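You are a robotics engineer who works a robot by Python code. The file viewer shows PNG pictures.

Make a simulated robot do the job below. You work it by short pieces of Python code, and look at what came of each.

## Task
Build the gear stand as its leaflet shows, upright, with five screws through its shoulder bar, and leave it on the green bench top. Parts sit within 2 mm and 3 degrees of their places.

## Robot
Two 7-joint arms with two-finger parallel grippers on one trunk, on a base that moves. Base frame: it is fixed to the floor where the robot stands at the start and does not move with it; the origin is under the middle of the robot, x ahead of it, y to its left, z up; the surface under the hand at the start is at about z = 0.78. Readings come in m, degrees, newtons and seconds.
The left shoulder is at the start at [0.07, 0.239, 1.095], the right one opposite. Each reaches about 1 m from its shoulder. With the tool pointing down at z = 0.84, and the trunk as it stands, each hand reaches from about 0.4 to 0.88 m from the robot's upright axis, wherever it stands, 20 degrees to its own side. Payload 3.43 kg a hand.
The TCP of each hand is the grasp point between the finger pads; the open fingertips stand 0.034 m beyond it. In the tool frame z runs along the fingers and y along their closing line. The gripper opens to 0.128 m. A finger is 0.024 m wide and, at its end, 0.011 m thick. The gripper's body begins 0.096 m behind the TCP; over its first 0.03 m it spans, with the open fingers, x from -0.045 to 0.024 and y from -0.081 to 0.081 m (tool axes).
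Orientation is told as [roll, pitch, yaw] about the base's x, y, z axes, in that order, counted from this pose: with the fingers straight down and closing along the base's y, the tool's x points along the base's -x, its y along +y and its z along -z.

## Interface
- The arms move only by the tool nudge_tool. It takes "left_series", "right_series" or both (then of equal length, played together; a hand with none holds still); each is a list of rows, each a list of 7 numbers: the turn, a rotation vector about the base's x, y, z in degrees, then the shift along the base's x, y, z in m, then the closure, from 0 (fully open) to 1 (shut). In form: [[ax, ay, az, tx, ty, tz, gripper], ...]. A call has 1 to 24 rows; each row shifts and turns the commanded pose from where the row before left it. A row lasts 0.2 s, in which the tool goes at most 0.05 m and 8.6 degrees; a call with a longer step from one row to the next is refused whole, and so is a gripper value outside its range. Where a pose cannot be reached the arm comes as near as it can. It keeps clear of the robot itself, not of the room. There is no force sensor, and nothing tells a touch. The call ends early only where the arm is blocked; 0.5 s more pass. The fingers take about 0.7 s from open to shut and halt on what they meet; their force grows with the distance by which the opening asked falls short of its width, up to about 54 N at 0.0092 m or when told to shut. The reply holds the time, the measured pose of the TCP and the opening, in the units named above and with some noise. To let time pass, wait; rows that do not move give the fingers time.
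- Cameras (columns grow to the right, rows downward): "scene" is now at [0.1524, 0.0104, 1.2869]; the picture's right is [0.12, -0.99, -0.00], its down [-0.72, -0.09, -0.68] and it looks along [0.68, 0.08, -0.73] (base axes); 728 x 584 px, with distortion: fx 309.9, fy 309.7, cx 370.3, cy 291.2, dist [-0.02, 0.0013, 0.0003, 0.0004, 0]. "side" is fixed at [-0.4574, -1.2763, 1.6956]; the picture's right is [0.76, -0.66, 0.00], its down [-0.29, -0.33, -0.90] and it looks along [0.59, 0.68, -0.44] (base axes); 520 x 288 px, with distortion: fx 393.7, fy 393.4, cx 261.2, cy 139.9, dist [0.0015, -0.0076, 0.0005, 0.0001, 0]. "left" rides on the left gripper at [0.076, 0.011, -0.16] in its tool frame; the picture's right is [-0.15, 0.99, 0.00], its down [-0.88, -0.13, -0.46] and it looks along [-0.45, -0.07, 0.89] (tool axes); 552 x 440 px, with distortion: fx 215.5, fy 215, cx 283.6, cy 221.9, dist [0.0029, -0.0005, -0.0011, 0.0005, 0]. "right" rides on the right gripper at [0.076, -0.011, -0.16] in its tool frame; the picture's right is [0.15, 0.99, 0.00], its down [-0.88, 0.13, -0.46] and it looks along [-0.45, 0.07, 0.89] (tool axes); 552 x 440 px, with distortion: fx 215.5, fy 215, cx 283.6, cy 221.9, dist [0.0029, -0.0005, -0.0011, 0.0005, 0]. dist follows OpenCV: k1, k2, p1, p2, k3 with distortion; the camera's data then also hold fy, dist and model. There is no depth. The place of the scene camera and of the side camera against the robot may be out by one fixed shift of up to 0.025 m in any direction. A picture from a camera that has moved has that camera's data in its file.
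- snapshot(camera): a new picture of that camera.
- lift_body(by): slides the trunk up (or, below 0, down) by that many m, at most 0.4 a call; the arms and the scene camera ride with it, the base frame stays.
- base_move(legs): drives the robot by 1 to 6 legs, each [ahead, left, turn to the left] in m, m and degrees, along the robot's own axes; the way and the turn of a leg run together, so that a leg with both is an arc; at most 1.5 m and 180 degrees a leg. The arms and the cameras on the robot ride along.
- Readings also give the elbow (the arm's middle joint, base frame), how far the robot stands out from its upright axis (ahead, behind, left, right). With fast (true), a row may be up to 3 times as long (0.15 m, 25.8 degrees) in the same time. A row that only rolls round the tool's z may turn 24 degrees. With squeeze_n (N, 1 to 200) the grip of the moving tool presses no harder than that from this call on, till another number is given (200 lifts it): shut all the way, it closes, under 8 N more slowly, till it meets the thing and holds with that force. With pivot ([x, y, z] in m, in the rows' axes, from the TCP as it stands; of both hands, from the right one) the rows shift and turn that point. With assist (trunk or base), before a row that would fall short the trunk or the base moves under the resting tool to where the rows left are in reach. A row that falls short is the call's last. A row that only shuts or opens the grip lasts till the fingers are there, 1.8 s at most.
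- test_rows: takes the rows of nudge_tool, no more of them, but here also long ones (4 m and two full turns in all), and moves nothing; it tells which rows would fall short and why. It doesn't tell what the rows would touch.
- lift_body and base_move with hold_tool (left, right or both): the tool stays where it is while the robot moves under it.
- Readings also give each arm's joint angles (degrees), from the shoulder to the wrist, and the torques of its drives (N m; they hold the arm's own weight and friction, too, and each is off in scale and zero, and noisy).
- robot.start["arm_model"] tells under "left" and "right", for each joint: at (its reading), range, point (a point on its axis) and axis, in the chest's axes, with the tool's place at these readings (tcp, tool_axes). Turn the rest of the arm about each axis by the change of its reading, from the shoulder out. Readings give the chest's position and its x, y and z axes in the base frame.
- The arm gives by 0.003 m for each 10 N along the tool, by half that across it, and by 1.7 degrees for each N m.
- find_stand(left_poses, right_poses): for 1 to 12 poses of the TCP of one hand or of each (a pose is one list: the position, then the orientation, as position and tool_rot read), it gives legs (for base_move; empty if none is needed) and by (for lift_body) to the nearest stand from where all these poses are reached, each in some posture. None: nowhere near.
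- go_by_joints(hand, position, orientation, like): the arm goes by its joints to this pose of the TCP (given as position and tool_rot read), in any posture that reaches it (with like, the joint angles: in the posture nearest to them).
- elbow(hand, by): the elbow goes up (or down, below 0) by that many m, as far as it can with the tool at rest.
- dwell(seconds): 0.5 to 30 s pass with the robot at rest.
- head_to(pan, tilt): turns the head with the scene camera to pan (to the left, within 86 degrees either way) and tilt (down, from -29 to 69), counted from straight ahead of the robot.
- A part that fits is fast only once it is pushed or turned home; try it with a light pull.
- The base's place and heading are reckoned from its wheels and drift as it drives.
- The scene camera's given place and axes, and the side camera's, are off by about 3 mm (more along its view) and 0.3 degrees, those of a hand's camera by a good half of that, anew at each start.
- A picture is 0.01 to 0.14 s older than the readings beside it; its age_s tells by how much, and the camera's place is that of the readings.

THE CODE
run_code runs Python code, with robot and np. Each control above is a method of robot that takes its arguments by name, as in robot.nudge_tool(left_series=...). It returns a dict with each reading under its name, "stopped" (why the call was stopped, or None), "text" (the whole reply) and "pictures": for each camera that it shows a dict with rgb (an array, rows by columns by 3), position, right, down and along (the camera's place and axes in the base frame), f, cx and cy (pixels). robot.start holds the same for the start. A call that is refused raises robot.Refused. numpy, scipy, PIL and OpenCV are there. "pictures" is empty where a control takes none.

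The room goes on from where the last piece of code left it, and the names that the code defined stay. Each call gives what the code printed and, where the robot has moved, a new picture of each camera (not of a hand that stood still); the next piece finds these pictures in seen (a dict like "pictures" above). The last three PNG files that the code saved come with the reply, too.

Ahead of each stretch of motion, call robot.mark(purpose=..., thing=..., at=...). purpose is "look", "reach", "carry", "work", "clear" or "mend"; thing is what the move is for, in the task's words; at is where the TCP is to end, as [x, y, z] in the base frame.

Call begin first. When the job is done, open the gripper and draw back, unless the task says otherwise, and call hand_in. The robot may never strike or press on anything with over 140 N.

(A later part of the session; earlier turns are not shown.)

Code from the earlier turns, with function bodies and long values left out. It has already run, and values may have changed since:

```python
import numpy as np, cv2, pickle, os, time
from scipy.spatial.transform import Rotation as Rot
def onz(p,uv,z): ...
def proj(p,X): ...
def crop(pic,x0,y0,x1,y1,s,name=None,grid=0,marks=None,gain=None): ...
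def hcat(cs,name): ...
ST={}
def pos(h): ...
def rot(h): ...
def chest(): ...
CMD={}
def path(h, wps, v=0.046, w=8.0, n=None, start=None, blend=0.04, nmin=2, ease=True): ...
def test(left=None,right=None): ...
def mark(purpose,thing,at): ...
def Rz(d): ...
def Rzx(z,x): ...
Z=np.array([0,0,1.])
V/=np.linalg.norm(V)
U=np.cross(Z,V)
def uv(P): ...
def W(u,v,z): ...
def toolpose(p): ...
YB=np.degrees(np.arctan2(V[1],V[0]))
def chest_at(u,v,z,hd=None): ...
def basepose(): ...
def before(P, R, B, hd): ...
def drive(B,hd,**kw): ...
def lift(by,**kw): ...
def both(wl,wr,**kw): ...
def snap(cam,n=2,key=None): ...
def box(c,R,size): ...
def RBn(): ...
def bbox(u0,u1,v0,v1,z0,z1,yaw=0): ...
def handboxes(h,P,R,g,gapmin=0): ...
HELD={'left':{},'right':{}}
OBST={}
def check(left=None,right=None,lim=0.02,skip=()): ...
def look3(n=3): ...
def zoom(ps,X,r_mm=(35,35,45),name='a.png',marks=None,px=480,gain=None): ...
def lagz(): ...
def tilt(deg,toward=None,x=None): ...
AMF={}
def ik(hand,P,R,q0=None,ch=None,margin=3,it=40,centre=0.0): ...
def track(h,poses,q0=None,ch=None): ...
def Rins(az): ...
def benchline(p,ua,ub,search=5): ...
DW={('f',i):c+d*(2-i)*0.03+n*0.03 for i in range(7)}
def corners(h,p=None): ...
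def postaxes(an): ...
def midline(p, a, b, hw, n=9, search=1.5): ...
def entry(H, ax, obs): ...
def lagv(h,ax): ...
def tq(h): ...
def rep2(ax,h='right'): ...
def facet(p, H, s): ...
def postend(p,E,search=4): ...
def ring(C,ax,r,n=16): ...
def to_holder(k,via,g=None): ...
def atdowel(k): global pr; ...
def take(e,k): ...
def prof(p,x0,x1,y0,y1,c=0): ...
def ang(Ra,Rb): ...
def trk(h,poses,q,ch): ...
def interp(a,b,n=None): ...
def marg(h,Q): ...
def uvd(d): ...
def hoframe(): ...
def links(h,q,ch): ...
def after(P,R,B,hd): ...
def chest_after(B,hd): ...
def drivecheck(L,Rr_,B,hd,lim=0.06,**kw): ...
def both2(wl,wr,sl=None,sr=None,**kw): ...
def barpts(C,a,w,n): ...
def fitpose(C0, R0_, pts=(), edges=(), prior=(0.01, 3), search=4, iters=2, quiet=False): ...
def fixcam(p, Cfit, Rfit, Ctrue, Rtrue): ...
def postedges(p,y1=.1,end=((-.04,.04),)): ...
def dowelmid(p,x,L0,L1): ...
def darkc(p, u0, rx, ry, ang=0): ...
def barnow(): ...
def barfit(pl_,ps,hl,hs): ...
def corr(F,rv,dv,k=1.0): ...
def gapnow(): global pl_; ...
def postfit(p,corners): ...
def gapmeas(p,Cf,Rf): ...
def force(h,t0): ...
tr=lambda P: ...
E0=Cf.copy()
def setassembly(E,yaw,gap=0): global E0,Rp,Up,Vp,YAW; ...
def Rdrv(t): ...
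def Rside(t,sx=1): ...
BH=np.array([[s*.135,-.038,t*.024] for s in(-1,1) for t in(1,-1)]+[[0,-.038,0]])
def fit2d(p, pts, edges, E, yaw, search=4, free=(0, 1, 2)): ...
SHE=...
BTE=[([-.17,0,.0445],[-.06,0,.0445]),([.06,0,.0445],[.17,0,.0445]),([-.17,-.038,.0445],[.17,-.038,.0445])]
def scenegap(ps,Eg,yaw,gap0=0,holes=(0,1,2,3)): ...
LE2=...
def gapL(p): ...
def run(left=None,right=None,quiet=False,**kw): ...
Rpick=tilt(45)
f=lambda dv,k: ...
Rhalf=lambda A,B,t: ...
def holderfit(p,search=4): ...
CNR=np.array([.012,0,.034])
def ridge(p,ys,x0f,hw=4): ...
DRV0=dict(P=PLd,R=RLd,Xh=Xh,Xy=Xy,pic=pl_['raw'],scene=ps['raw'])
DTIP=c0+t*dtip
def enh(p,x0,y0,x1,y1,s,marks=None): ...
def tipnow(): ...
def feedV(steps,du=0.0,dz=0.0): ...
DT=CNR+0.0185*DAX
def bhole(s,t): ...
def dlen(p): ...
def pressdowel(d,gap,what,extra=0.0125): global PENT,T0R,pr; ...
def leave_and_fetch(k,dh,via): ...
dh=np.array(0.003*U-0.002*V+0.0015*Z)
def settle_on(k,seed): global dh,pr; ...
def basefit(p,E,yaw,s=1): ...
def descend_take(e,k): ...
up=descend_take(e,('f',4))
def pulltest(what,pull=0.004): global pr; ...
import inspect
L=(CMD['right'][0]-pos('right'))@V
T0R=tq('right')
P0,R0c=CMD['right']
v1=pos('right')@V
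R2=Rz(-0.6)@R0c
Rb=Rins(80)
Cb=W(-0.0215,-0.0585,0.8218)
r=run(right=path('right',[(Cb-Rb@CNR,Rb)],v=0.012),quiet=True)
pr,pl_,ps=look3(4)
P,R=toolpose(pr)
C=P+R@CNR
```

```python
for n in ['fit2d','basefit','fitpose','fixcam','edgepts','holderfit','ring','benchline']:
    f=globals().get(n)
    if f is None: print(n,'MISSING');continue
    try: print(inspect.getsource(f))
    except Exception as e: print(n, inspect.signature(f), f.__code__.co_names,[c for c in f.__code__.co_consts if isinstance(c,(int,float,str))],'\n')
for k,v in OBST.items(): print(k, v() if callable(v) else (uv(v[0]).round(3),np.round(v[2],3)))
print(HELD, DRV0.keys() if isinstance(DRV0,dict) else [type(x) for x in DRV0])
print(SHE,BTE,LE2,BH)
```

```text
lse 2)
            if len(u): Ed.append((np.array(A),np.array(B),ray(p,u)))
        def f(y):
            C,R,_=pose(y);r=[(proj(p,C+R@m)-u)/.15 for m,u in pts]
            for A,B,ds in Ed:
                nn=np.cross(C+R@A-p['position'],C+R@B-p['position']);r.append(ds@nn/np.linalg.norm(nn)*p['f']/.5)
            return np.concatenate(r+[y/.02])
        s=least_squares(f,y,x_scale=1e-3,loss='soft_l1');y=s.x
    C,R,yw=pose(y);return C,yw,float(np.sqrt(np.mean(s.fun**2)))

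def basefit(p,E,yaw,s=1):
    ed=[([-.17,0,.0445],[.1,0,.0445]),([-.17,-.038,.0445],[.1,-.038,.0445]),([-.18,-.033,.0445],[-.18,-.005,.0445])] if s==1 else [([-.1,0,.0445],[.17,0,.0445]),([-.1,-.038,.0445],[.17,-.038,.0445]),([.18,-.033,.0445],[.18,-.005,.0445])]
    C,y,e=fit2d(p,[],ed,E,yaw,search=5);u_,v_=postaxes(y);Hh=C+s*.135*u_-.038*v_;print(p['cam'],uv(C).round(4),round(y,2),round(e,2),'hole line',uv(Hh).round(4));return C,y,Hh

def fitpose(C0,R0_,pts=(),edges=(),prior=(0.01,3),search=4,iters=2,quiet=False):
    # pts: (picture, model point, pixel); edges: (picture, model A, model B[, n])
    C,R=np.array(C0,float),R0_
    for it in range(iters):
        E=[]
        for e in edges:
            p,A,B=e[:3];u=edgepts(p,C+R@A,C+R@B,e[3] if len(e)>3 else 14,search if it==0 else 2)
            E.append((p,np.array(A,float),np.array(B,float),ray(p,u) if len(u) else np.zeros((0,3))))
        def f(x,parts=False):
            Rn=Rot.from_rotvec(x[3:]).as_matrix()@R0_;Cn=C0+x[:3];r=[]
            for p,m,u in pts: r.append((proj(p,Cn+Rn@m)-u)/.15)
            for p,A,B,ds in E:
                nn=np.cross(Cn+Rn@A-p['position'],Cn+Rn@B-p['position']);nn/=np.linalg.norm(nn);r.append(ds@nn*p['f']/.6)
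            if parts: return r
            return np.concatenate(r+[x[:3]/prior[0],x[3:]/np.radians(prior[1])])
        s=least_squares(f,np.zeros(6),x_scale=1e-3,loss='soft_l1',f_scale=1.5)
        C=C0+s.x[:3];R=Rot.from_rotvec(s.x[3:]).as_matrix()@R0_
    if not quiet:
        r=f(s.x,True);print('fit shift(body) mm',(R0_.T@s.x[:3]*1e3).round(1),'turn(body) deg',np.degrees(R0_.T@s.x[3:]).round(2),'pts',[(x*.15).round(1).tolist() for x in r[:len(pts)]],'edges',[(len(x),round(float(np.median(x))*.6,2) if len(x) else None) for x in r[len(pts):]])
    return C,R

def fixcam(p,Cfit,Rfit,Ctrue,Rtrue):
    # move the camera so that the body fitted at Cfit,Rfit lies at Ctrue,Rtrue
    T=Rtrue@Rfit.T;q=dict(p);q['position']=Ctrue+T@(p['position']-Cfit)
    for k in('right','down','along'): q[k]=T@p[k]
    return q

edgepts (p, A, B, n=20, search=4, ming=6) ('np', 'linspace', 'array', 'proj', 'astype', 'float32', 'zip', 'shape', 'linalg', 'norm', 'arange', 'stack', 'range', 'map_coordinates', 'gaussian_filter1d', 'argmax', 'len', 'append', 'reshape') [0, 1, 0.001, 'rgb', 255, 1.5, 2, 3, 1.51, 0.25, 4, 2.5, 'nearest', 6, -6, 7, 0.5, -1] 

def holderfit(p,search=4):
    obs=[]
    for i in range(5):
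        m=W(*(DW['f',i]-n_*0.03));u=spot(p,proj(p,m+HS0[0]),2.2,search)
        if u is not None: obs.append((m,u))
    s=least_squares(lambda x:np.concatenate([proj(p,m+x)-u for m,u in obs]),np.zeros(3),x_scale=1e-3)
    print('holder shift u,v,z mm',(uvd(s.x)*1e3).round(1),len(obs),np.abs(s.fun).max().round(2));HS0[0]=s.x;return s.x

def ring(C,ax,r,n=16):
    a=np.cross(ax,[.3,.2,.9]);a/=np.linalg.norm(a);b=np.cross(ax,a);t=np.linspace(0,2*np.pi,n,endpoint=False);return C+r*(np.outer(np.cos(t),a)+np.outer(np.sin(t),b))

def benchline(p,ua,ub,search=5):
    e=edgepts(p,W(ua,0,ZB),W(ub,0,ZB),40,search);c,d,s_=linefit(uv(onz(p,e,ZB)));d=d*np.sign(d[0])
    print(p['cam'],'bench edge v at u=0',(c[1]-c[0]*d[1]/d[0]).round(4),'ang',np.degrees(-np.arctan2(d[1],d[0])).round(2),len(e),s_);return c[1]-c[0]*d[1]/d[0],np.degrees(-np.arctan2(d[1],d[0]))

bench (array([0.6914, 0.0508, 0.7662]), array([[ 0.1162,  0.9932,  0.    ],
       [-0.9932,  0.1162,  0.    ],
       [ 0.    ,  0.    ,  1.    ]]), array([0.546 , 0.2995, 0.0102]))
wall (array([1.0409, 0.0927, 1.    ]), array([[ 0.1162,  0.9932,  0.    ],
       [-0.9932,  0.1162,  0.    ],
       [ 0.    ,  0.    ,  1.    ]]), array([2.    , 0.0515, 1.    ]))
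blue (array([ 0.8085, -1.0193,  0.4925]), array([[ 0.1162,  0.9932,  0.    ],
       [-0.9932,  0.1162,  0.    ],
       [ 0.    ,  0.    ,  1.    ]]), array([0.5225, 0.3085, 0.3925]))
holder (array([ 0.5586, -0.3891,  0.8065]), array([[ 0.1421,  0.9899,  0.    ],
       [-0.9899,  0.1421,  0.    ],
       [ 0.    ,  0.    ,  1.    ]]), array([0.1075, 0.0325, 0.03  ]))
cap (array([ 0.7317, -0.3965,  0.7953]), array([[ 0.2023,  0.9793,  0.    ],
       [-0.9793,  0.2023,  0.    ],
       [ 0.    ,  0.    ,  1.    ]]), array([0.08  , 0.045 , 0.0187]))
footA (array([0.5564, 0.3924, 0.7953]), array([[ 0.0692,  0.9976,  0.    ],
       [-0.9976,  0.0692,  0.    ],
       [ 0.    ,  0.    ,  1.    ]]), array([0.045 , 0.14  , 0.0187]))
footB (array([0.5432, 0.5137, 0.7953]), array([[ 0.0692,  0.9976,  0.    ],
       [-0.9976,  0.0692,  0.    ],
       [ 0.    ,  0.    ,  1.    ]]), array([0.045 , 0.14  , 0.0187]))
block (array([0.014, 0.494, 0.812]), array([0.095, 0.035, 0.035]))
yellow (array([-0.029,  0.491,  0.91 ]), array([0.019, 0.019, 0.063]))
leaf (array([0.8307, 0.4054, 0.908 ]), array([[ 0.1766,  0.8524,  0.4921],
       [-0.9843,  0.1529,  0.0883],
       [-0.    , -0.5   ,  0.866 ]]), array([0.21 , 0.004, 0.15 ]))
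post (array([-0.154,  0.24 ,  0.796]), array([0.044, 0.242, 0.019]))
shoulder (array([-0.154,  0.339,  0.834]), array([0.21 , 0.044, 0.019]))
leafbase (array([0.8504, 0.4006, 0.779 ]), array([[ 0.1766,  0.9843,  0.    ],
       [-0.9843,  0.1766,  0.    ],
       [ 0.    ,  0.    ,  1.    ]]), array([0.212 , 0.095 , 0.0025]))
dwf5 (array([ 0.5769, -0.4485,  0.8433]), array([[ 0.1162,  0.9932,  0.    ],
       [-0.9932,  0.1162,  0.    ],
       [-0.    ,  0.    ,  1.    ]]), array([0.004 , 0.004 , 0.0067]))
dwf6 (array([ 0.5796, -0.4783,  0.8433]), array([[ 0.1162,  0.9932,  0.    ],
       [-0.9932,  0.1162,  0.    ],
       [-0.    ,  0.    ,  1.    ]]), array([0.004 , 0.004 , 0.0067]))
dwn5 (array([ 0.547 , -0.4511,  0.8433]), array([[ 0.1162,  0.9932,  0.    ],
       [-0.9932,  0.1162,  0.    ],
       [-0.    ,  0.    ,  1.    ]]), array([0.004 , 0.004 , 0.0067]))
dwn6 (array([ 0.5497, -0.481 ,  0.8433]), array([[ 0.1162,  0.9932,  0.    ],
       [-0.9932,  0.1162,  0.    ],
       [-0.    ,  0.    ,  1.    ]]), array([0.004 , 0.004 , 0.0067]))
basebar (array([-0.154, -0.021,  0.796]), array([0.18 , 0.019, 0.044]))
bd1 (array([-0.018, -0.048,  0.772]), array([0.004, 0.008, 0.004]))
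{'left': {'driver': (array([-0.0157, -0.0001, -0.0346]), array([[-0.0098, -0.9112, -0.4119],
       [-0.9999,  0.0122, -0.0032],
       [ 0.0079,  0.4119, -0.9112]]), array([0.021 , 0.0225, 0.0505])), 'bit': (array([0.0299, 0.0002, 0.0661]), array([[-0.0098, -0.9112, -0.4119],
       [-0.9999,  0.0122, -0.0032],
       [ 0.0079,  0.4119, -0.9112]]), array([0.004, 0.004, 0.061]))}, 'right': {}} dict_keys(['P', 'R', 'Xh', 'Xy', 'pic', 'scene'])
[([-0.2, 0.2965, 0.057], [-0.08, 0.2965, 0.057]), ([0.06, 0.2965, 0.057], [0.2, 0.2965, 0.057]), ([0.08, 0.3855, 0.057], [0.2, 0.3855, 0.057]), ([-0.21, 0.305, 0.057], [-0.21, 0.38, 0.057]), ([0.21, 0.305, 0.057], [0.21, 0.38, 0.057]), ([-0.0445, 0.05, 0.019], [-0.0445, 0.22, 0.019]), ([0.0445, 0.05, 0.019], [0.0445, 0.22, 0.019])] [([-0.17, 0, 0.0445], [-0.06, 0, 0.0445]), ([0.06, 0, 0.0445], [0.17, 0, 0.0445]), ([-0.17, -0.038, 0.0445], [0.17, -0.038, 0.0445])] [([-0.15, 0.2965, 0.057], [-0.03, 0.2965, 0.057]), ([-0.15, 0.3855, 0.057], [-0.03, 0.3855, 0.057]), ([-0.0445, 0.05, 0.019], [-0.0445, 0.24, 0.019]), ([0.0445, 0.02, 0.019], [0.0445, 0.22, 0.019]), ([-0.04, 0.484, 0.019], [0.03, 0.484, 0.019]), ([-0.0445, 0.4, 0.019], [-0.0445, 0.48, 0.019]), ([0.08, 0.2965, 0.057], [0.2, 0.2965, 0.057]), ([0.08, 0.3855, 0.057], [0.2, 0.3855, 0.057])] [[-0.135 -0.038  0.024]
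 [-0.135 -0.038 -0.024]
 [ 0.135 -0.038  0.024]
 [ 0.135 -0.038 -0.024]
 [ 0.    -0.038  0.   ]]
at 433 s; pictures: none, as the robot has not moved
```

```python
for b in handboxes('left',np.zeros(3),np.eye(3),0.3).items() if isinstance(handboxes('left',np.zeros(3),np.eye(3),0.3),dict) else handboxes('left',np.zeros(3),np.eye(3),0.3): print(b[0],np.round(b[1][0],3),np.round(b[1][2],3))
import time
Rpush=lambda a=0: Rzx(V*np.cos(np.radians(a))+U*np.sin(np.radians(a)),-U)
def margin(h,q):
    rg=AMF[h]['rg'];return float(np.minimum(q-rg[:,0],rg[:,1]-q).min())
def best(h,P,R,ch,seeds):
    o=None
    for s in seeds:
        q,e=ik(h,P,R,np.array(s,float),ch,margin=2,it=40,centre=0.0)
        if e<0.001 and (o is None or margin(h,q)>o[0]): o=(margin(h,q),q)
    return o
SL=[[89,29,-70,73,67,-89,40],[100,40,-90,70,85,-100,40],[110,30,-110,60,100,-95,30],[70,20,-50,80,50,-90,30]]
t0=time.time()
for t in(60,70):
  for (bu,bv,hd,z) in[(-.1,-.68,-20,1.095),(-.1,-.68,-20,1.2),(-.1,-.62,-20,1.095),(-.1,-.62,-20,1.2),(-.1,-.62,-30,1.2),(-.15,-.62,-30,1.2),(-.15,-.62,-30,1.3)]:
    ch=chest_at(bu,bv,z,YB+hd);o=[]
    for u in(-.028,-.298):
        b=best('left',W(u,-.047,.853),tilt(t-90),ch,SL);o.append(None if b is None else (round(b[0]),b[1].round(0).astype(int).tolist()))
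    print(t,bu,bv,hd,z,o)
print(time.time()-t0)
```

```text
tip+1 [0.    0.05  0.014] [0.012 0.006 0.02 ]
fin+1 [ 0.     0.053 -0.058] [0.012 0.008 0.052]
tip-1 [ 0.    -0.05   0.014] [0.012 0.006 0.02 ]
fin-1 [ 0.    -0.053 -0.058] [0.012 0.008 0.052]
body [ 0.    0.   -0.12] [0.026 0.065 0.024]
aux [-0.036  0.    -0.116] [0.012 0.018 0.02 ]
wrist [ 0.     0.    -0.213] [0.045 0.045 0.068]
cam [ 0.066  0.011 -0.17 ] [0.036 0.022 0.025]
60 -0.1 -0.68 -20 1.095 [(21, [97, 42, -108, 83, 122, -94, 57]), (18, [91, 7, -102, 48, 125, -97, 60])]
60 -0.1 -0.68 -20 1.2 [(29, [88, 40, -110, 79, 118, -86, 53]), (23, [83, 5, -104, 42, 121, -92, 55])]
60 -0.1 -0.62 -20 1.095 [(26, [98, 47, -109, 97, 122, -89, 65]), (25, [93, 12, -102, 67, 126, -90, 71])]
60 -0.1 -0.62 -20 1.2 [(34, [89, 44, -111, 93, 116, -81, 62]), (31, [84, 10, -105, 62, 121, -84, 67])]
60 -0.1 -0.62 -30 1.2 [(33, [91, 59, -114, 101, 115, -78, 64]), (36, [85, 26, -106, 75, 121, -79, 72])]
60 -0.15 -0.62 -30 1.2 [(31, [92, 65, -116, 103, 113, -80, 60]), (37, [86, 32, -107, 83, 120, -78, 72])]
60 -0.15 -0.62 -30 1.3 [(35, [66, 62, -95, 95, 103, -80, 58]), (38, [78, 29, -109, 74, 116, -73, 67])]
70 -0.1 -0.68 -20 1.095 [(28, [100, 45, -109, 92, 115, -87, 63]), (26, [94, 11, -104, 61, 119, -89, 67])]
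70 -0.1 -0.68 -20 1.2 [(36, [91, 43, -111, 89, 109, -79, 60]), (32, [86, 9, -106, 57, 114, -83, 64])]
70 -0.1 -0.62 -20 1.095 [(32, [101, 48, -110, 105, 114, -83, 71]), (32, [96, 14, -104, 76, 119, -83, 78])]
70 -0.1 -0.62 -20 1.2 [(34, [92, 47, -113, 102, 107, -75, 69]), (35, [87, 12, -107, 73, 113, -77, 75])]
70 -0.1 -0.62 -30 1.2 [(31, [94, 61, -116, 109, 105, -73, 72]), (39, [89, 27, -108, 84, 112, -73, 81])]
70 -0.15 -0.62 -30 1.2 [(31, [76, 70, -93, 111, 99, -84, 69]), (38, [89, 33, -109, 91, 110, -72, 81])]
70 -0.15 -0.62 -30 1.3 [(40, [67, 65, -96, 104, 93, -74, 66]), (36, [69, 32, -91, 84, 94, -79, 79])]
0.32973766326904297
at 433 s; pictures: none, as the robot has not moved
```

```python
print(DT, DW[('n',5)], DW[('f',6)], dh)
q0=np.array(ST['right_joint angles'])
Hl=W(-.028,-.038,.7955);Hr=W(-.298,-.038,.7955)
def seqR(az,ap):
    Ri=Rins(az);Rp_=Rpush(ap)
    pk=W(*DW['n',5])+dh-Rpick@CNR
    return [('park',W(-.24,-.25,.93),Rp_),('pushL0',Hl-.038*V-.06*V-Rp_@[0,0,.034],Rp_),('pushL',Hl-.038*V-Rp_@[0,0,.034],Rp_),
     ('via',W(-.35,-.15,.93),Rhalf(Rp_,Rpick,.6)),('pick+',pk+.06*Z,Rpick),('pick',pk,Rpick),('pick+',pk+.06*Z,Rpick),('via',W(-.42,-.1,.9),Rhalf(Rpick,Ri,.5)),
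     ('insLo',Hr-.024*Z-.006*V-Ri@DT,Ri),('insUp',Hr+.024*Z-.006*V-Ri@DT,Ri),('pushR0',Hr-.098*V-Rp_@[0,0,.034],Rp_),('pushR',Hr-.038*V-Rp_@[0,0,.034],Rp_)]
def evalR(st,az,ap,show=False):
    ch=chest_at(st[0],st[1],st[3],YB+st[2]);S=seqR(az,ap)
    c0,A0=chest();cur=(ch[0]+ch[1]@A0.T@(pos('right')-c0),ch[1]@A0.T@rot('right'));q=q0.copy();out=[];tot=0
    for n,P,R in S:
        for p in interp(cur,(P,R)):
            qn,e=ik('right',p[0],p[1],q,ch,margin=3,it=15);tot+=np.abs(qn-q).max();q=qn
        cur=(P,R);out.append((n,round(margin('right',q)),round(e*1e3)))
        if show: print(n,q.round(0),round(e*1e3,1),links('right',q,ch))
    return min(o[1] for o in out),max(o[2] for o in out),round(tot),[o for o in out if o[1]<12 or o[2]>1]
for st in[(-.1,-.68,-20,1.095),(-.1,-.68,-20,1.2),(-.1,-.68,-30,1.095),(-.15,-.68,-25,1.095),(-.15,-.66,-30,1.15),(-.1,-.66,-30,1.15)]:
    for az in(80,60):
        print(st,az,evalR(st,az,0))
```

```text
[0.0251 0.     0.0471] [-0.4828  0.0947  0.8365] [-0.5136  0.1239  0.8365] [-0.0051  0.0011  0.0032]
(-0.1, -0.68, -20, 1.095) 80 (3, 34, 511, [('park', 3, 34), ('via', 6, 0), ('pushR', 10, 0)])
(-0.1, -0.68, -20, 1.095) 60 (3, 34, 442, [('park', 3, 34), ('via', 6, 0)])
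(-0.1, -0.68, -20, 1.2) 80 (8, 0, 435, [('park', 8, 0)])
(-0.1, -0.68, -20, 1.2) 60 (8, 0, 425, [('park', 8, 0)])
(-0.1, -0.68, -30, 1.095) 80 (3, 8, 518, [('park', 3, 8), ('pushL', 9, 0), ('pick+', 10, 0), ('pick', 11, 0), ('pick+', 10, 0)])
(-0.1, -0.68, -30, 1.095) 60 (3, 8, 446, [('park', 3, 8), ('pushL', 9, 0), ('pick+', 10, 0), ('pick', 11, 0), ('pick+', 10, 0)])
(-0.15, -0.68, -25, 1.095) 80 (3, 3, 469, [('park', 3, 3), ('pushL0', 9, 0), ('pushL', 6, 0), ('via', 11, 0), ('pick+', 9, 0), ('pick', 9, 0), ('pick+', 9, 0), ('pushR', 10, 0)])
(-0.15, -0.68, -25, 1.095) 60 (3, 3, 436, [('park', 3, 3), ('pushL0', 9, 0), ('pushL', 6, 0), ('via', 11, 0), ('pick+', 9, 0), ('pick', 9, 0), ('pick+', 9, 0)])
(-0.15, -0.66, -30, 1.15) 80 (5, 0, 456, [('park', 8, 0), ('pushL0', 9, 0), ('pushL', 5, 0), ('pick+', 6, 0), ('pick', 7, 0), ('pick+', 6, 0), ('pushR', 8, 0)])
(-0.15, -0.66, -30, 1.15) 60 (5, 0, 426, [('park', 8, 0), ('pushL0', 9, 0), ('pushL', 5, 0), ('pick+', 6, 0), ('pick', 7, 0), ('pick+', 6, 0)])
(-0.1, -0.66, -30, 1.15) 80 (4, 0, 486, [('park', 4, 0), ('pushL', 11, 0)])
(-0.1, -0.66, -30, 1.15) 60 (4, 0, 438, [('park', 4, 0), ('pushL', 11, 0)])
at 433 s; pictures: none, as the robot has not moved
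```

```python
print(evalR((-.1,-.68,-20,1.2),80,0,True))
print(evalR((-.08,-.66,-20,1.2),80,10,True))
ql=np.array(ST['left_joint angles'])
RA=Rz(-2.7)@tilt(60)
def seqL():
    fa=W(.356,.2037,.808)-0.063*(Rz(-2.7)@V);fb=W(.4787,.205,.808)-0.063*(Rz(-2.7)@V)
    return [('A+',fa+.06*Z-.03*V,RA),('A',fa,RA),('A+',fa+.05*Z,RA),('via',W(.15,-.03,1.0),tilt(20)),('placeL0',W(-.028,-.075,.8585),tilt(-30)),('placeL',W(-.028,-.0445,.8585),tilt(-30)),('up',W(-.028,.0,.96),tilt(-25)),
      ('B+',fb+.06*Z-.03*V,RA),('B',fb,RA),('B+',fb+.12*Z,RA),('via',W(.15,.0,1.05),tilt(40)),('wait',W(-.2,.02,.99),tilt(25)),('placeR0',W(-.298,-.075,.8585),tilt(-30)),('placeR',W(-.298,-.0445,.8585),tilt(-30))]
def evalL(st,show=False):
    ch=chest_at(st[0],st[1],st[3],YB+st[2]);S=seqL()
    c0,A0=chest();cur=(ch[0]+ch[1]@A0.T@(pos('left')-c0),ch[1]@A0.T@rot('left'));q=ql.copy();out=[];tot=0
    for n,P,R in S:
        for p in interp(cur,(P,R)):
            qn,e=ik('left',p[0],p[1],q,ch,margin=3,it=15);tot+=np.abs(qn-q).max();q=qn
        cur=(P,R);out.append((n,round(margin('left',q)),round(e*1e3)))
        if show: print(n,q.round(0),round(e*1e3,1),links('left',q,ch))
    return min(o[1] for o in out),max(o[2] for o in out),round(tot),[o for o in out if o[1]<12 or o[2]>1]
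print(evalL((-.1,-.68,-20,1.2),True));print(evalL((-.08,-.66,-20,1.2),True))
```

```text
park [ 20.  24. -79. 136. -55. -72. -24.] 0.1 [[-0.54, -0.61, 0.82], [-0.24, -0.49, 0.93]]
pushL0 [ 17.  -4. -84.  90. -71. -66.  -6.] 0.0 [[-0.33, -0.55, 0.8], [-0.03, -0.41, 0.8]]
pushL [ 22.  -8. -82.  82. -68. -62.  -3.] 0.0 [[-0.32, -0.51, 0.81], [-0.03, -0.35, 0.8]]
via [ 20.  12. -41. 132. -11. -87.  -8.] 0.1 [[-0.47, -0.56, 0.81], [-0.31, -0.36, 1.04]]
pick+ [ 47.   2. -16.  81.  17. -80.  -1.] 0.1 [[-0.47, -0.39, 0.93], [-0.48, -0.09, 1.1]]
pick [ 43.   2. -16.  78.  17. -73.  -3.] 0.0 [[-0.46, -0.4, 0.91], [-0.48, -0.09, 1.04]]
pick+ [ 47.   2. -16.  81.  17. -80.  -1.] 0.0 [[-0.47, -0.39, 0.93], [-0.48, -0.09, 1.1]]
via [ 18.  28. -29. 117.  28. -43. -39.] 0.0 [[-0.57, -0.62, 0.84], [-0.48, -0.32, 0.97]]
insLo [ 46.  35. -86.  87.  29.  16. -74.] 0.1 [[-0.64, -0.52, 0.95], [-0.48, -0.26, 0.8]]
insUp [ 48.  37. -84.  94.  30.  11. -73.] 0.0 [[-0.66, -0.52, 0.97], [-0.48, -0.26, 0.85]]
pushR0 [ -13.   -3.  -21.  109.    3.   -9. -100.] 0.0 [[-0.29, -0.74, 0.78], [-0.3, -0.41, 0.8]]
pushR [  -5.   -6.  -20.  102.    3.   -9. -100.] 0.0 [[-0.29, -0.68, 0.77], [-0.3, -0.35, 0.8]]
(8, 0, 435, [('park', 8, 0)])
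park [ 20.  35. -77. 140. -50. -59. -21.] 0.1 [[-0.58, -0.63, 0.86], [-0.28, -0.48, 0.93]]
pushL0 [ 16.   5. -81.  99. -69. -53.  -8.] 0.0 [[-0.37, -0.56, 0.79], [-0.07, -0.4, 0.8]]
pushL [ 20.   1. -79.  92. -66. -50.  -5.] 0.0 [[-0.36, -0.52, 0.8], [-0.07, -0.34, 0.8]]
via [ 20.  21. -41. 136.  -5. -82.  -3.] 0.1 [[-0.51, -0.56, 0.83], [-0.33, -0.36, 1.03]]
pick+ [ 46.   9. -22.  85.  24. -80.   4.] 0.1 [[-0.49, -0.39, 0.93], [-0.48, -0.09, 1.1]]
pick [ 42.   9. -22.  81.  22. -73.   2.] 0.0 [[-0.49, -0.4, 0.91], [-0.48, -0.09, 1.04]]
pick+ [ 46.   9. -21.  85.  24. -80.   4.] 0.0 [[-0.49, -0.39, 0.93], [-0.48, -0.09, 1.1]]
via [ 19.  35. -33. 119.  27. -39. -32.] 0.0 [[-0.6, -0.62, 0.87], [-0.48, -0.32, 0.97]]
insLo [ 42.  38. -81.  89.  18.  16. -65.] 0.1 [[-0.64, -0.53, 0.94], [-0.48, -0.26, 0.8]]
insUp [ 46.  41. -81.  96.  19.  11. -64.] 0.0 [[-0.65, -0.53, 0.96], [-0.48, -0.26, 0.85]]
pushR0 [ -8.  14. -27. 112.   4.  -8. -85.] 0.0 [[-0.4, -0.73, 0.78], [-0.34, -0.4, 0.8]]
pushR [ -0.  11. -29. 104.   5.  -8. -85.] 0.0 [[-0.4, -0.67, 0.78], [-0.34, -0.34, 0.8]]
(4, 0, 405, [('park', 4, 0), ('via', 8, 0)])
A+ [ 41.  88. -74.  98.  -5. -25. 103.] 0.0 [[0.49, -0.35, 1.17], [0.37, -0.09, 0.99]]
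A [ 39.  80. -74.  86. -13. -22. 110.] 0.0 [[0.47, -0.32, 1.12], [0.37, -0.06, 0.93]]
A+ [ 45.  84. -77.  91.  -1. -22.  98.] 0.1 [[0.48, -0.33, 1.15], [0.37, -0.06, 0.98]]
via [ 75.  77. -69. 124.  72. -89.  66.] 0.0 [[0.44, -0.27, 1.18], [0.15, -0.11, 1.22]]
placeL0 [  68.   43.  -76.   86.  101. -102.   63.] 0.0 [[0.25, -0.15, 1.08], [-0.03, 0.04, 1.06]]
placeL [  69.   41.  -76.   79.  100. -104.   59.] 0.0 [[0.23, -0.14, 1.09], [-0.03, 0.07, 1.06]]
up [  79.   40.  -74.   76.  101. -110.   59.] 0.0 [[0.22, -0.12, 1.14], [-0.03, 0.1, 1.17]]
B+ [  89.   91. -126.   81.  -43.   -8.  143.] 0.1 [[0.5, -0.37, 1.18], [0.49, -0.09, 0.99]]
B [ 26.  81. -62.  69. -73.  -6. 169.] 0.9 [[0.48, -0.34, 1.12], [0.49, -0.06, 0.93]]
B+ [ 41.  92. -69.  80.  45.  -5.  53.] 0.2 [[0.5, -0.37, 1.19], [0.49, -0.06, 1.05]]
via [ 60.  77. -50. 131.  55. -88.  68.] 0.1 [[0.45, -0.29, 1.16], [0.15, -0.15, 1.23]]
wait [  71.   25.  -62.  100.   49. -109.   79.] 0.0 [[0.11, -0.12, 1.08], [-0.2, -0.08, 1.2]]
placeR0 [  65.    5.  -56.   53.   79. -112.   65.] 0.2 [[-0.03, -0.16, 1.04], [-0.3, 0.04, 1.06]]
placeR [  69.    2.  -57.   41.   78. -111.   57.] 0.1 [[-0.05, -0.15, 1.06], [-0.3, 0.07, 1.06]]
(3, 1, 850, [('placeL', 11, 0), ('up', 5, 0), ('B', 3, 1), ('wait', 6, 0), ('placeR0', 3, 0), ('placeR', 4, 0)])
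A+ [ 42.  89. -76. 103.  -6. -30. 105.] 0.0 [[0.51, -0.33, 1.17], [0.37, -0.09, 0.99]]
A [ 39.  81. -77.  92. -14. -27. 111.] 0.0 [[0.49, -0.3, 1.13], [0.37, -0.06, 0.93]]
A+ [ 45.  85. -77.  97.  -3. -27. 101.] 0.0 [[0.5, -0.32, 1.16], [0.37, -0.06, 0.98]]
via [ 72.  75. -66. 128.  72. -92.  70.] 0.0 [[0.46, -0.24, 1.17], [0.15, -0.11, 1.22]]
placeL0 [  66.   42.  -73.   90.  100. -103.   68.] 0.0 [[0.26, -0.13, 1.07], [-0.03, 0.04, 1.06]]
placeL [  67.   40.  -73.   83.   99. -104.   63.] 0.0 [[0.25, -0.12, 1.08], [-0.03, 0.07, 1.06]]
up [  77.   39.  -71.   80.  101. -111.   64.] 0.0 [[0.24, -0.1, 1.13], [-0.03, 0.1, 1.17]]
B+ [  77.   93. -114.   88.  -30.  -11.  128.] 0.1 [[0.52, -0.36, 1.19], [0.49, -0.09, 0.99]]
B [  75.   83. -122.   76.  -60.  -17.  165.] 0.1 [[0.5, -0.3, 1.16], [0.49, -0.06, 0.93]]
B+ [  76.   94. -102.   87.   28.  -10.   69.] 0.2 [[0.53, -0.36, 1.19], [0.49, -0.06, 1.05]]
via [ 86.  78. -80. 135.  55. -86.  77.] 0.0 [[0.47, -0.26, 1.2], [0.15, -0.15, 1.23]]
wait [ 85.  26. -83. 101.  62. -97.  92.] 0.0 [[0.14, -0.08, 1.17], [-0.2, -0.08, 1.2]]
placeR0 [  72.    7.  -76.   55.   96. -101.   69.] 0.1 [[-0.0, -0.12, 1.08], [-0.3, 0.04, 1.06]]
placeR [  74.    3.  -76.   44.   96. -102.   61.] 0.0 [[-0.03, -0.12, 1.09], [-0.3, 0.07, 1.06]]
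(4, 0, 743, [('placeL', 11, 0), ('up', 4, 0), ('B', 7, 0), ('via', 9, 0)])
at 433 s; pictures: none, as the robot has not moved
```

```python
OBST['block']=bbox(-.096,.094,.462,.535,.7765,.8465);OBST['yellow']=bbox(-.0452-.019,-.0452+.019,.5008-.019,.5008+.019,.8465,.975)
print(uv(basepose()[0]),basepose()[1]-YB, uv(DRV0['P']) if False else '')
pl_=snap('left',4);ps=snap('scene',4)
C,y,Hh=basefit(pl_,E0-0.009*U+0.002*V,0)
setassembly(C,y)
for t in(1,-1): OBST['bd%d'%(1 if t<0 else 2)]=box(bhole(1,t)-.008*V,RBn(),[.008,.017,.008])
BY=W(-.12,-.475,0);HY=YB-20
Ldes=(W(.04,.41,1.085-.105),tilt(25));Lpre=before(Ldes[0],Ldes[1],BY,HY)
Rdes=(W(-.24,.09,.965-.105),Rpush(10));Rpre=before(Rdes[0],Rdes[1],BY,HY)
print(uv(Lpre[0]),uv(Rpre[0]))
P0,R0c=CMD['right']
pL,pR=both([(Lpre[0],Lpre[1])],[(P0-.03*V,),(Rpre[0],Rpre[1])])
check(pL,pR);test(pL,pR)
up=lambda s:(s[0]+.105*Z,s[1],s[2])
drivecheck(up(pL[-1]),up(pR[-1]),BY,HY)
```

```text
[-0.133  -0.8359  0.    ] -0.37009485138327225 
left [-0.1633  0.      0.7955] 0.29 0.19 hole line [-0.0285 -0.0386  0.7955]
[ 0.315  -0.0561  0.98  ] [-0.0562 -0.2635  0.86  ]
Traceback (most recent call last):
  File "code233", line 13, in <module>
    check(pL,pR);test(pL,pR)
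    ~~~~~^^^^^^^
TypeError: can only concatenate str (not "list") to str
at 433 s; pictures: none, as the robot has not moved
```

```python
Rdes=(W(-.25,.14,.965-.105),Rpush(15));Rpre=before(Rdes[0],Rdes[1],BY,HY);print(uv(Rpre[0]))
pp=both([(Lpre[0],Lpre[1])],[(P0-.03*V,),(Rpre[0],Rpre[1])])
check(**pp);test(**pp)
up=lambda s:(s[0]+.105*Z,s[1],s[2])
drivecheck(up(pp['left'][-1]),up(pp['right'][-1]),BY,HY)
track('right',pp['right']);track('left',pp['left']);
```

```text
[-0.0488 -0.213   0.86  ]
rows 7 near: r.tip+1/bd2 6@0, r.tip-1/bd2 7@0
every row is in reach
rows 12 near: r.body/basebar 60@6
right max err 0.0002 at 6 end [ 42.  22. -72. 116. -29. -48. -19.] min [ 42.  22. -79.  93. -29. -48. -20.] max [ 57.  23. -72. 116. -16. -25. -19.] step 5.0
left max err 0.0002 at 0 end [ 88.  48. -69.  77.  66. -91.  44.] min [ 88.  30. -71.  73.  66. -91.  41.] max [ 89.  48. -69.  77.  67. -89.  44.] step 4.0
at 433 s; pictures: scene, side
```

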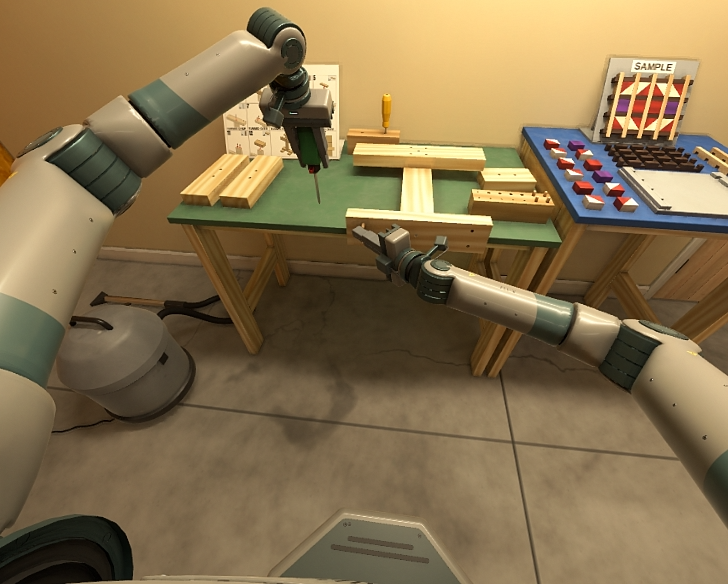

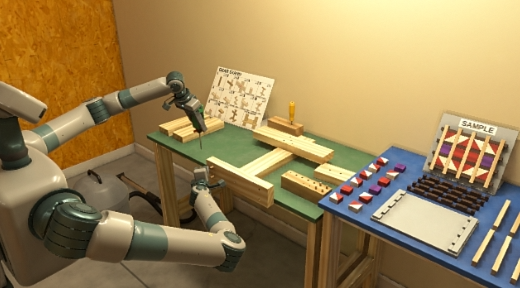

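```python
mark('clear','foot dowels',pp['right'][-1][0])
run(**pp,quiet=True)
mark('carry','power driver back to its block',W(.04,.41,1.085))
lift(0.105)
drive(BY,HY)
pr,pl_,ps=look3(3)
print(uv(pos('left')),uv(pos('right')),ST['chest position'])
```

```text
left [0.3063 0.3247 1.0822] [0.1, -24.9, 26.3] gap 0.0419 err mm [0. 0. 0.] deg [0. 0. 0.] q [87.8, 48.2, -69.4, 77.2, 65.8, -90.6, 44.5]
right [ 0.1919 -0.0563  0.9647] [-89.7, 0.1, 131.2] gap 0.0001 err mm [0. 0. 0.] deg [0. 0. 0.] q [43.0, 22.6, -73.5, 116.9, -28.8, -49.5, -18.5]
t 437.4 chest [-0.4102, -0.21, 1.1997] base [-0.418, -0.2117, 6.3]
left [0.7954 0.1217 1.0846] [0.0, -25.0, 7.4] gap 0.0419 err mm [0. 0. 0.] deg [0. 0. 0.] q [87.9, 48.3, -69.3, 77.4, 65.9, -90.7, 44.6]
right [ 0.5634 -0.2043  0.9665] [-89.9, 0.2, 112.3] gap 0.0001 err mm [0. 0. 0.] deg [0. 0. 0.] q [43.0, 22.6, -73.5, 117.1, -28.8, -49.6, -18.6]
t 440.2 chest [-0.0548, -0.1543, 1.1983] base [-0.0591, -0.1551, -12.4]
base uv [-0.1183 -0.4729  0.    ]
[0.0573 0.408  1.0846] [-0.2395  0.1397  0.9665] [-0.0548, -0.1543, 1.1983]
at 440 s; pictures: scene, right, left, side
```

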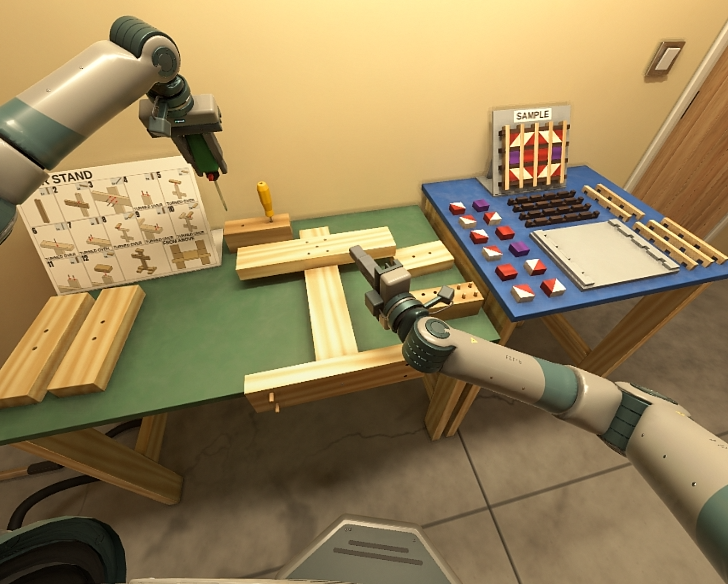

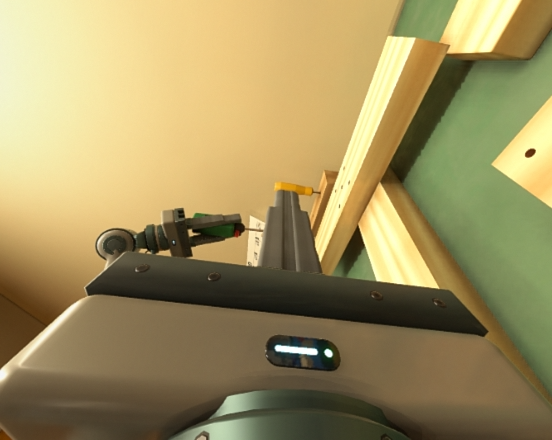

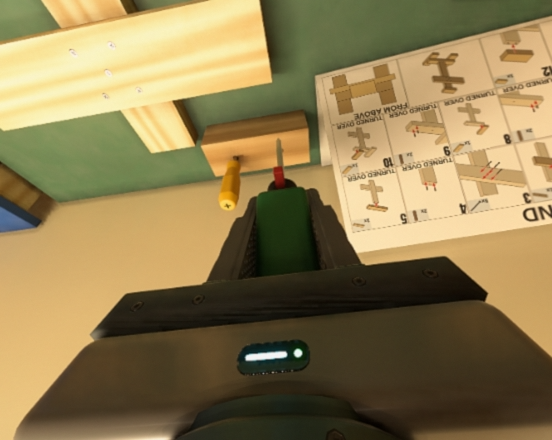

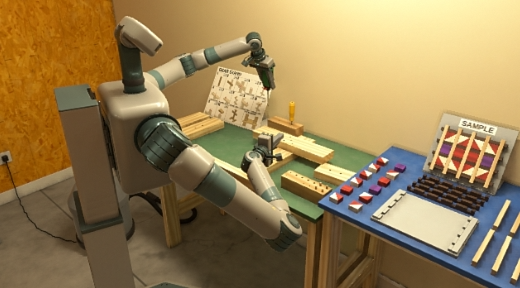

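```python
Xg=W(.0396,.4986,.8465);Xy_=W(-.0452,.5008,.8465)
P,R=toolpose(pl_);tip=P+R@DTIP
crop(pl_,190,100,330,215,8,'a.png',grid=10,marks=proj(pl_,np.array([Xg,Xy_,tip])),gain=.8)
crop(ps,205,170,305,255,10,'b.png',grid=10,marks=proj(ps,np.array([Xg,Xy_,tip])),gain=.8)
crop(DRV0['pic'],160,60,400,260,4,'c.png',grid=20,gain=.8)
print(uv(tip), uvd(R@np.array([.4119,0,.9112])))
```

```text
[0.0569 0.4124 0.9503] [ 0.0022  0.01   -0.9999]
at 440 s; pictures: a.png, b.png, c.png
```

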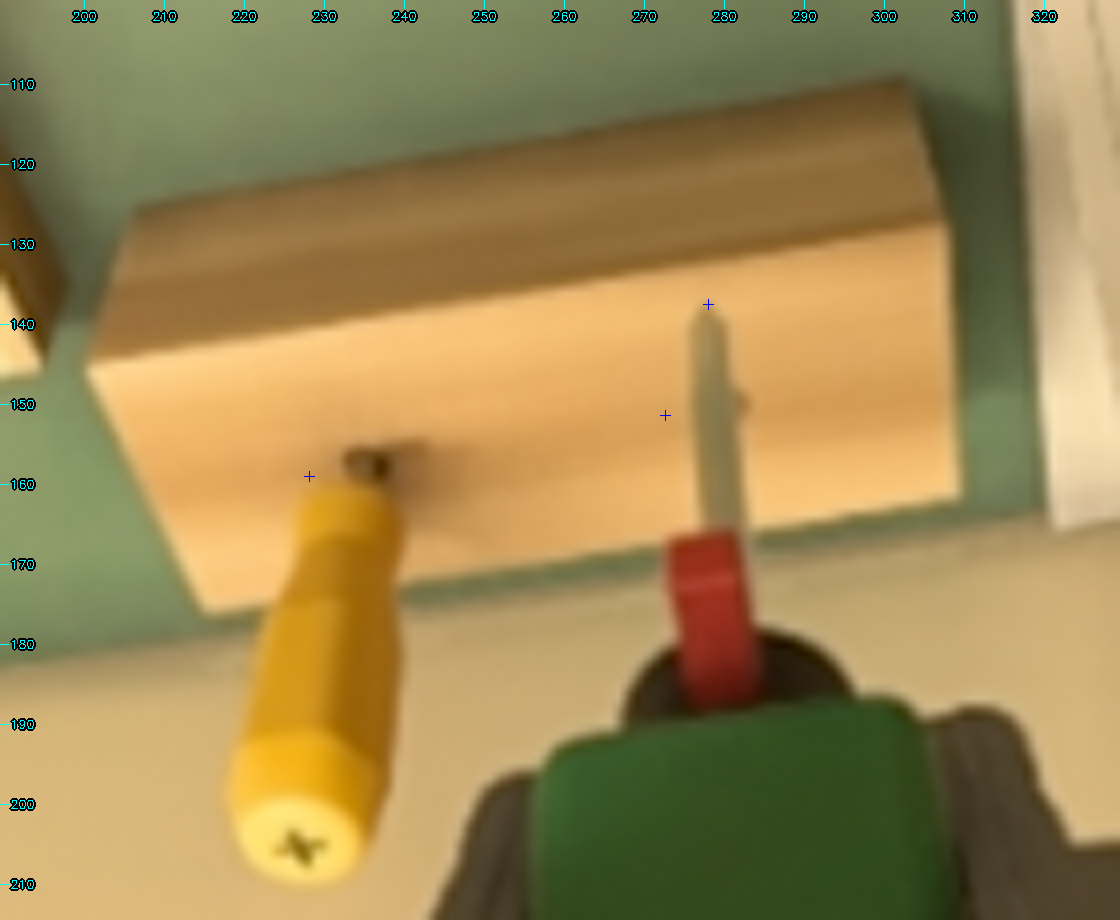

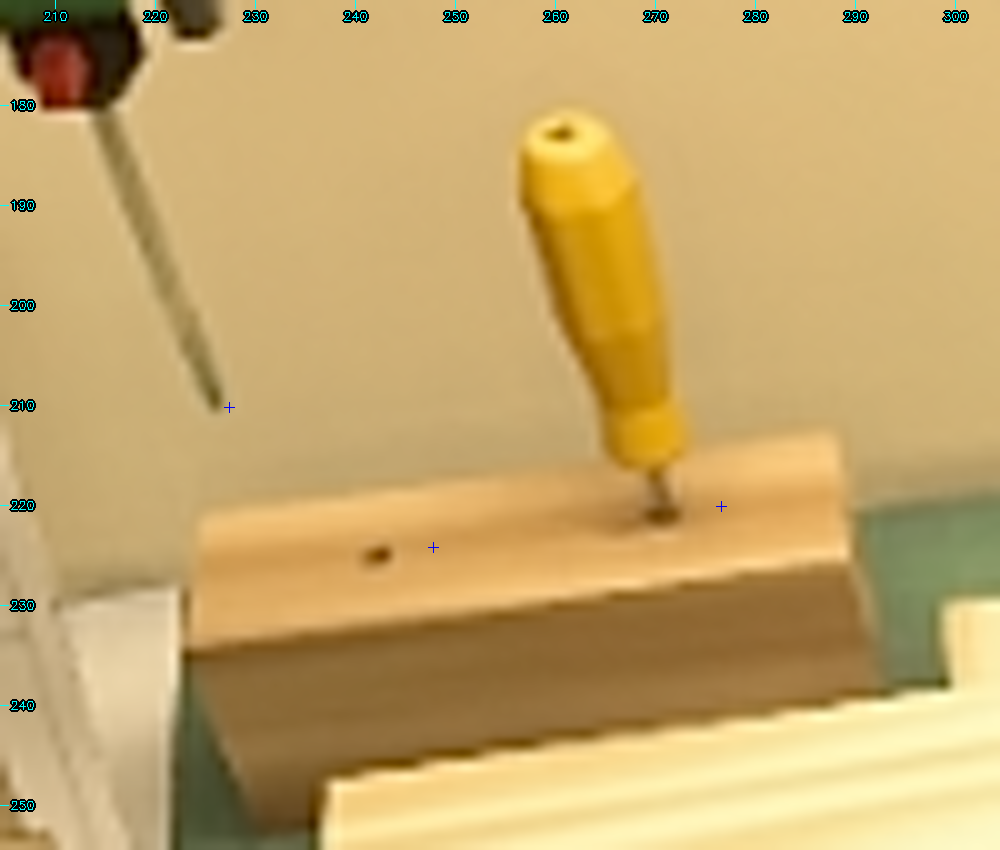

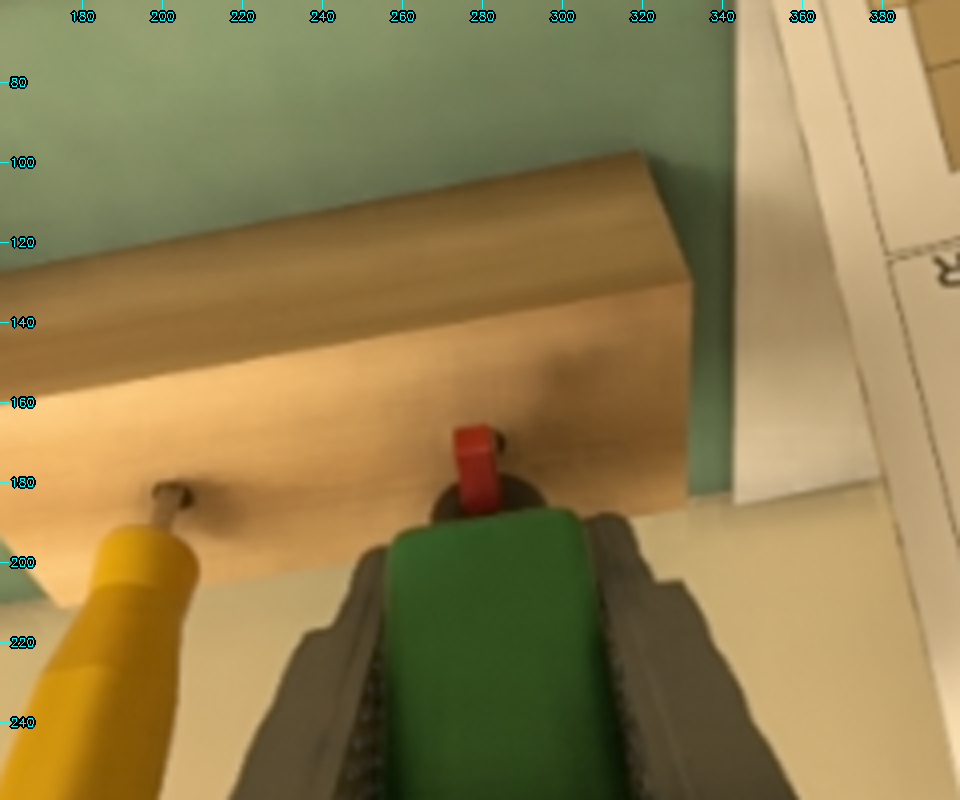

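```python
Y1=onz(pl_,[235.3,157.5],.8465);G1=onz(pl_,[280.3,149.9],.8465);print(uv(Y1),uv(G1),uv(onz(ps,[242.1,224.9],.8465)),uv(onz(ps,[270.6,221],.8465)))
Ea=uv(E0);ya=YAW
C,y,e=fit2d(pl_,[],SHE[:5],E0+.012*U,YAW,search=7);print('left',uv(C),y,e)
C2,y2,e=fit2d(ps,[],SHE[:2]+SHE[5:]+BTE[:1]+BTE[2:],E0+.012*U,YAW,search=6);print('scene',uv(C2),y2,e, 'was',Ea,ya)
benchline(ps,.05,.45);
```

```text
[-0.0312  0.4997  0.8465] [0.0539 0.4978 0.8465] [0.0563 0.4992 0.8465] [-0.0272  0.5004  0.8465]
left [-0.158   0.0021  0.7955] 0.77595826955592 0.12390043055756514
scene [-0.156  -0.0025  0.7955] 0.7664436453566397 0.7447639406729336 was [-0.1633  0.      0.7955] 0.2914390729887936
scene bench edge v at u=0 -0.0035 ang 0.49 40 5.1934118316010256e-05
at 440 s; pictures: none, as the robot has not moved
```

```python
setassembly(C,y)
OBST['block']=bbox(-.082,.108,.462,.535,.7765,.8465);OBST['yellow']=bbox(-.0312-.019,-.0312+.019,.5-.019,.5+.019,.8465,.975)
Rd=Rz(0.5)@tilt(24.5);Ph=G1+.007*Z-Rd@DTIP
pl=path('left',[(Ph+.03*Z,Rd),(Ph,)],blend=.03)
check(left=pl);test(left=pl)
mark('carry','power driver back into its hole',Ph)
run(left=pl,quiet=True)
pl_=snap('left',4);ps=snap('scene',6)
P,R=toolpose(pl_);tip=P+R@DTIP;print(uv(tip))
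zoom([pl_,ps],G1,(22,30),'a.png',marks=np.array([G1,tip]),px=600,gain=.8)
```

```text
rows 6 near: l.bit/block 7@5
every row is in reach
[0.0527 0.4978 0.8525]
at 443 s; pictures: scene, left, side, a.png
```

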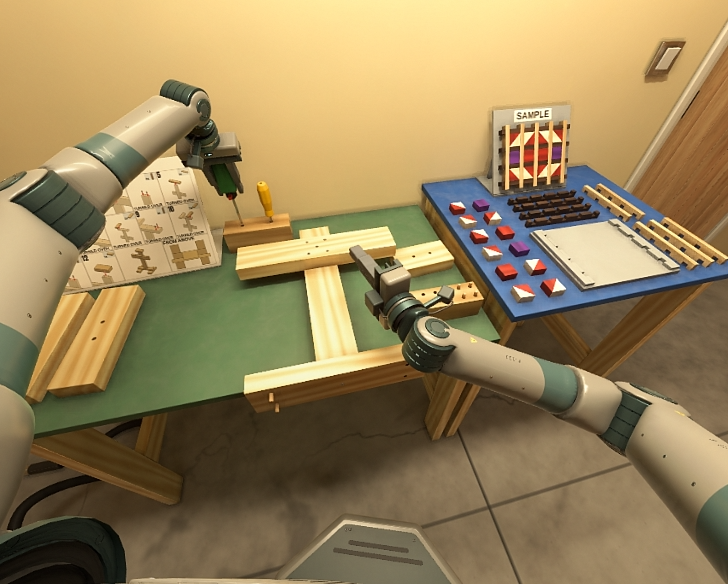

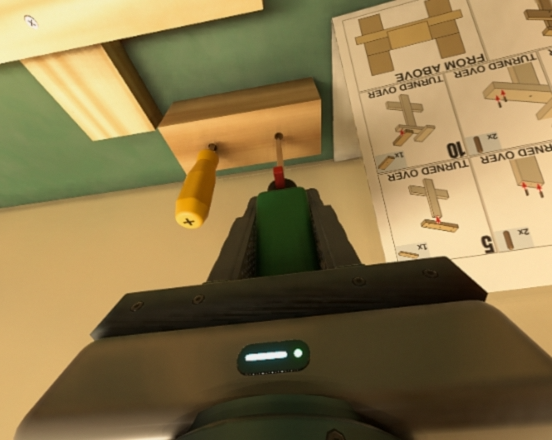

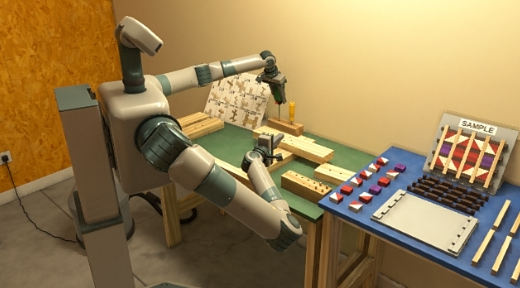

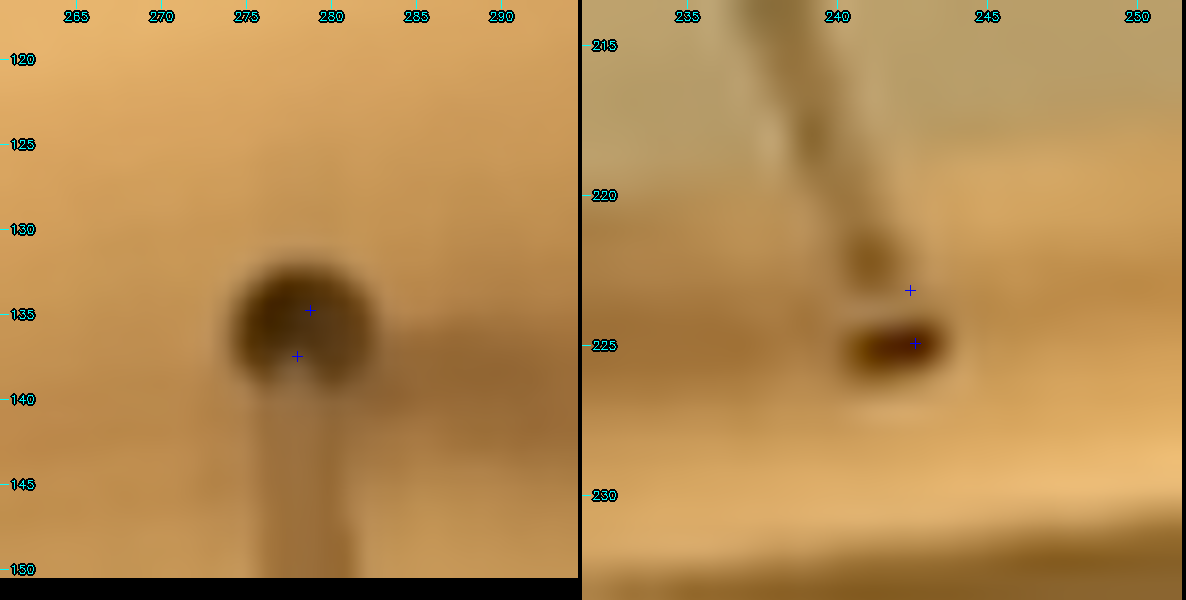

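```python
G2=onz(pl_,[278.3,136.2],.8465);d=G2-tip;d[2]=0;print(uvd(d))
P0,R0c=CMD['left'];T0L=tq('left');Pe=P0+d;Pe[2]=0.9155
mark('carry','power driver down into its hole',Pe)
pl=path('left',[(P0+d-.012*Z,)],v=.006,ease=False)
pl+=path('left',[(Pe,)],start=pl[-1],v=.015)
r=run(left=pl,quiet=True);print(r['stopped']);rep2(Z,'left');print(force('left',T0L))
pl_=snap('left',3);ps=snap('scene',4)
hcat([crop(pl_,160,60,400,260,3,grid=20,gain=.8),crop(ps,190,130,310,255,5,grid=10)],'a.png')
```

```text
[0.0004 0.0018 0.    ]
None
t 444.7 tcp [0.0533 0.4963 0.9156] lag uvz [ 0.9  0.1 -0.1] gap 0.0419 rot [-0.1  0.4  0. ] other [-0.2398  0.1412  0.9657] tq [32.28  4.04 11.63  3.05 -0.1   1.24  0.29]
(array([ 1.4,  3.3, -2.5]), array([-0.09, -0.33,  0.12]))
at 445 s; pictures: scene, left, side, a.png
```

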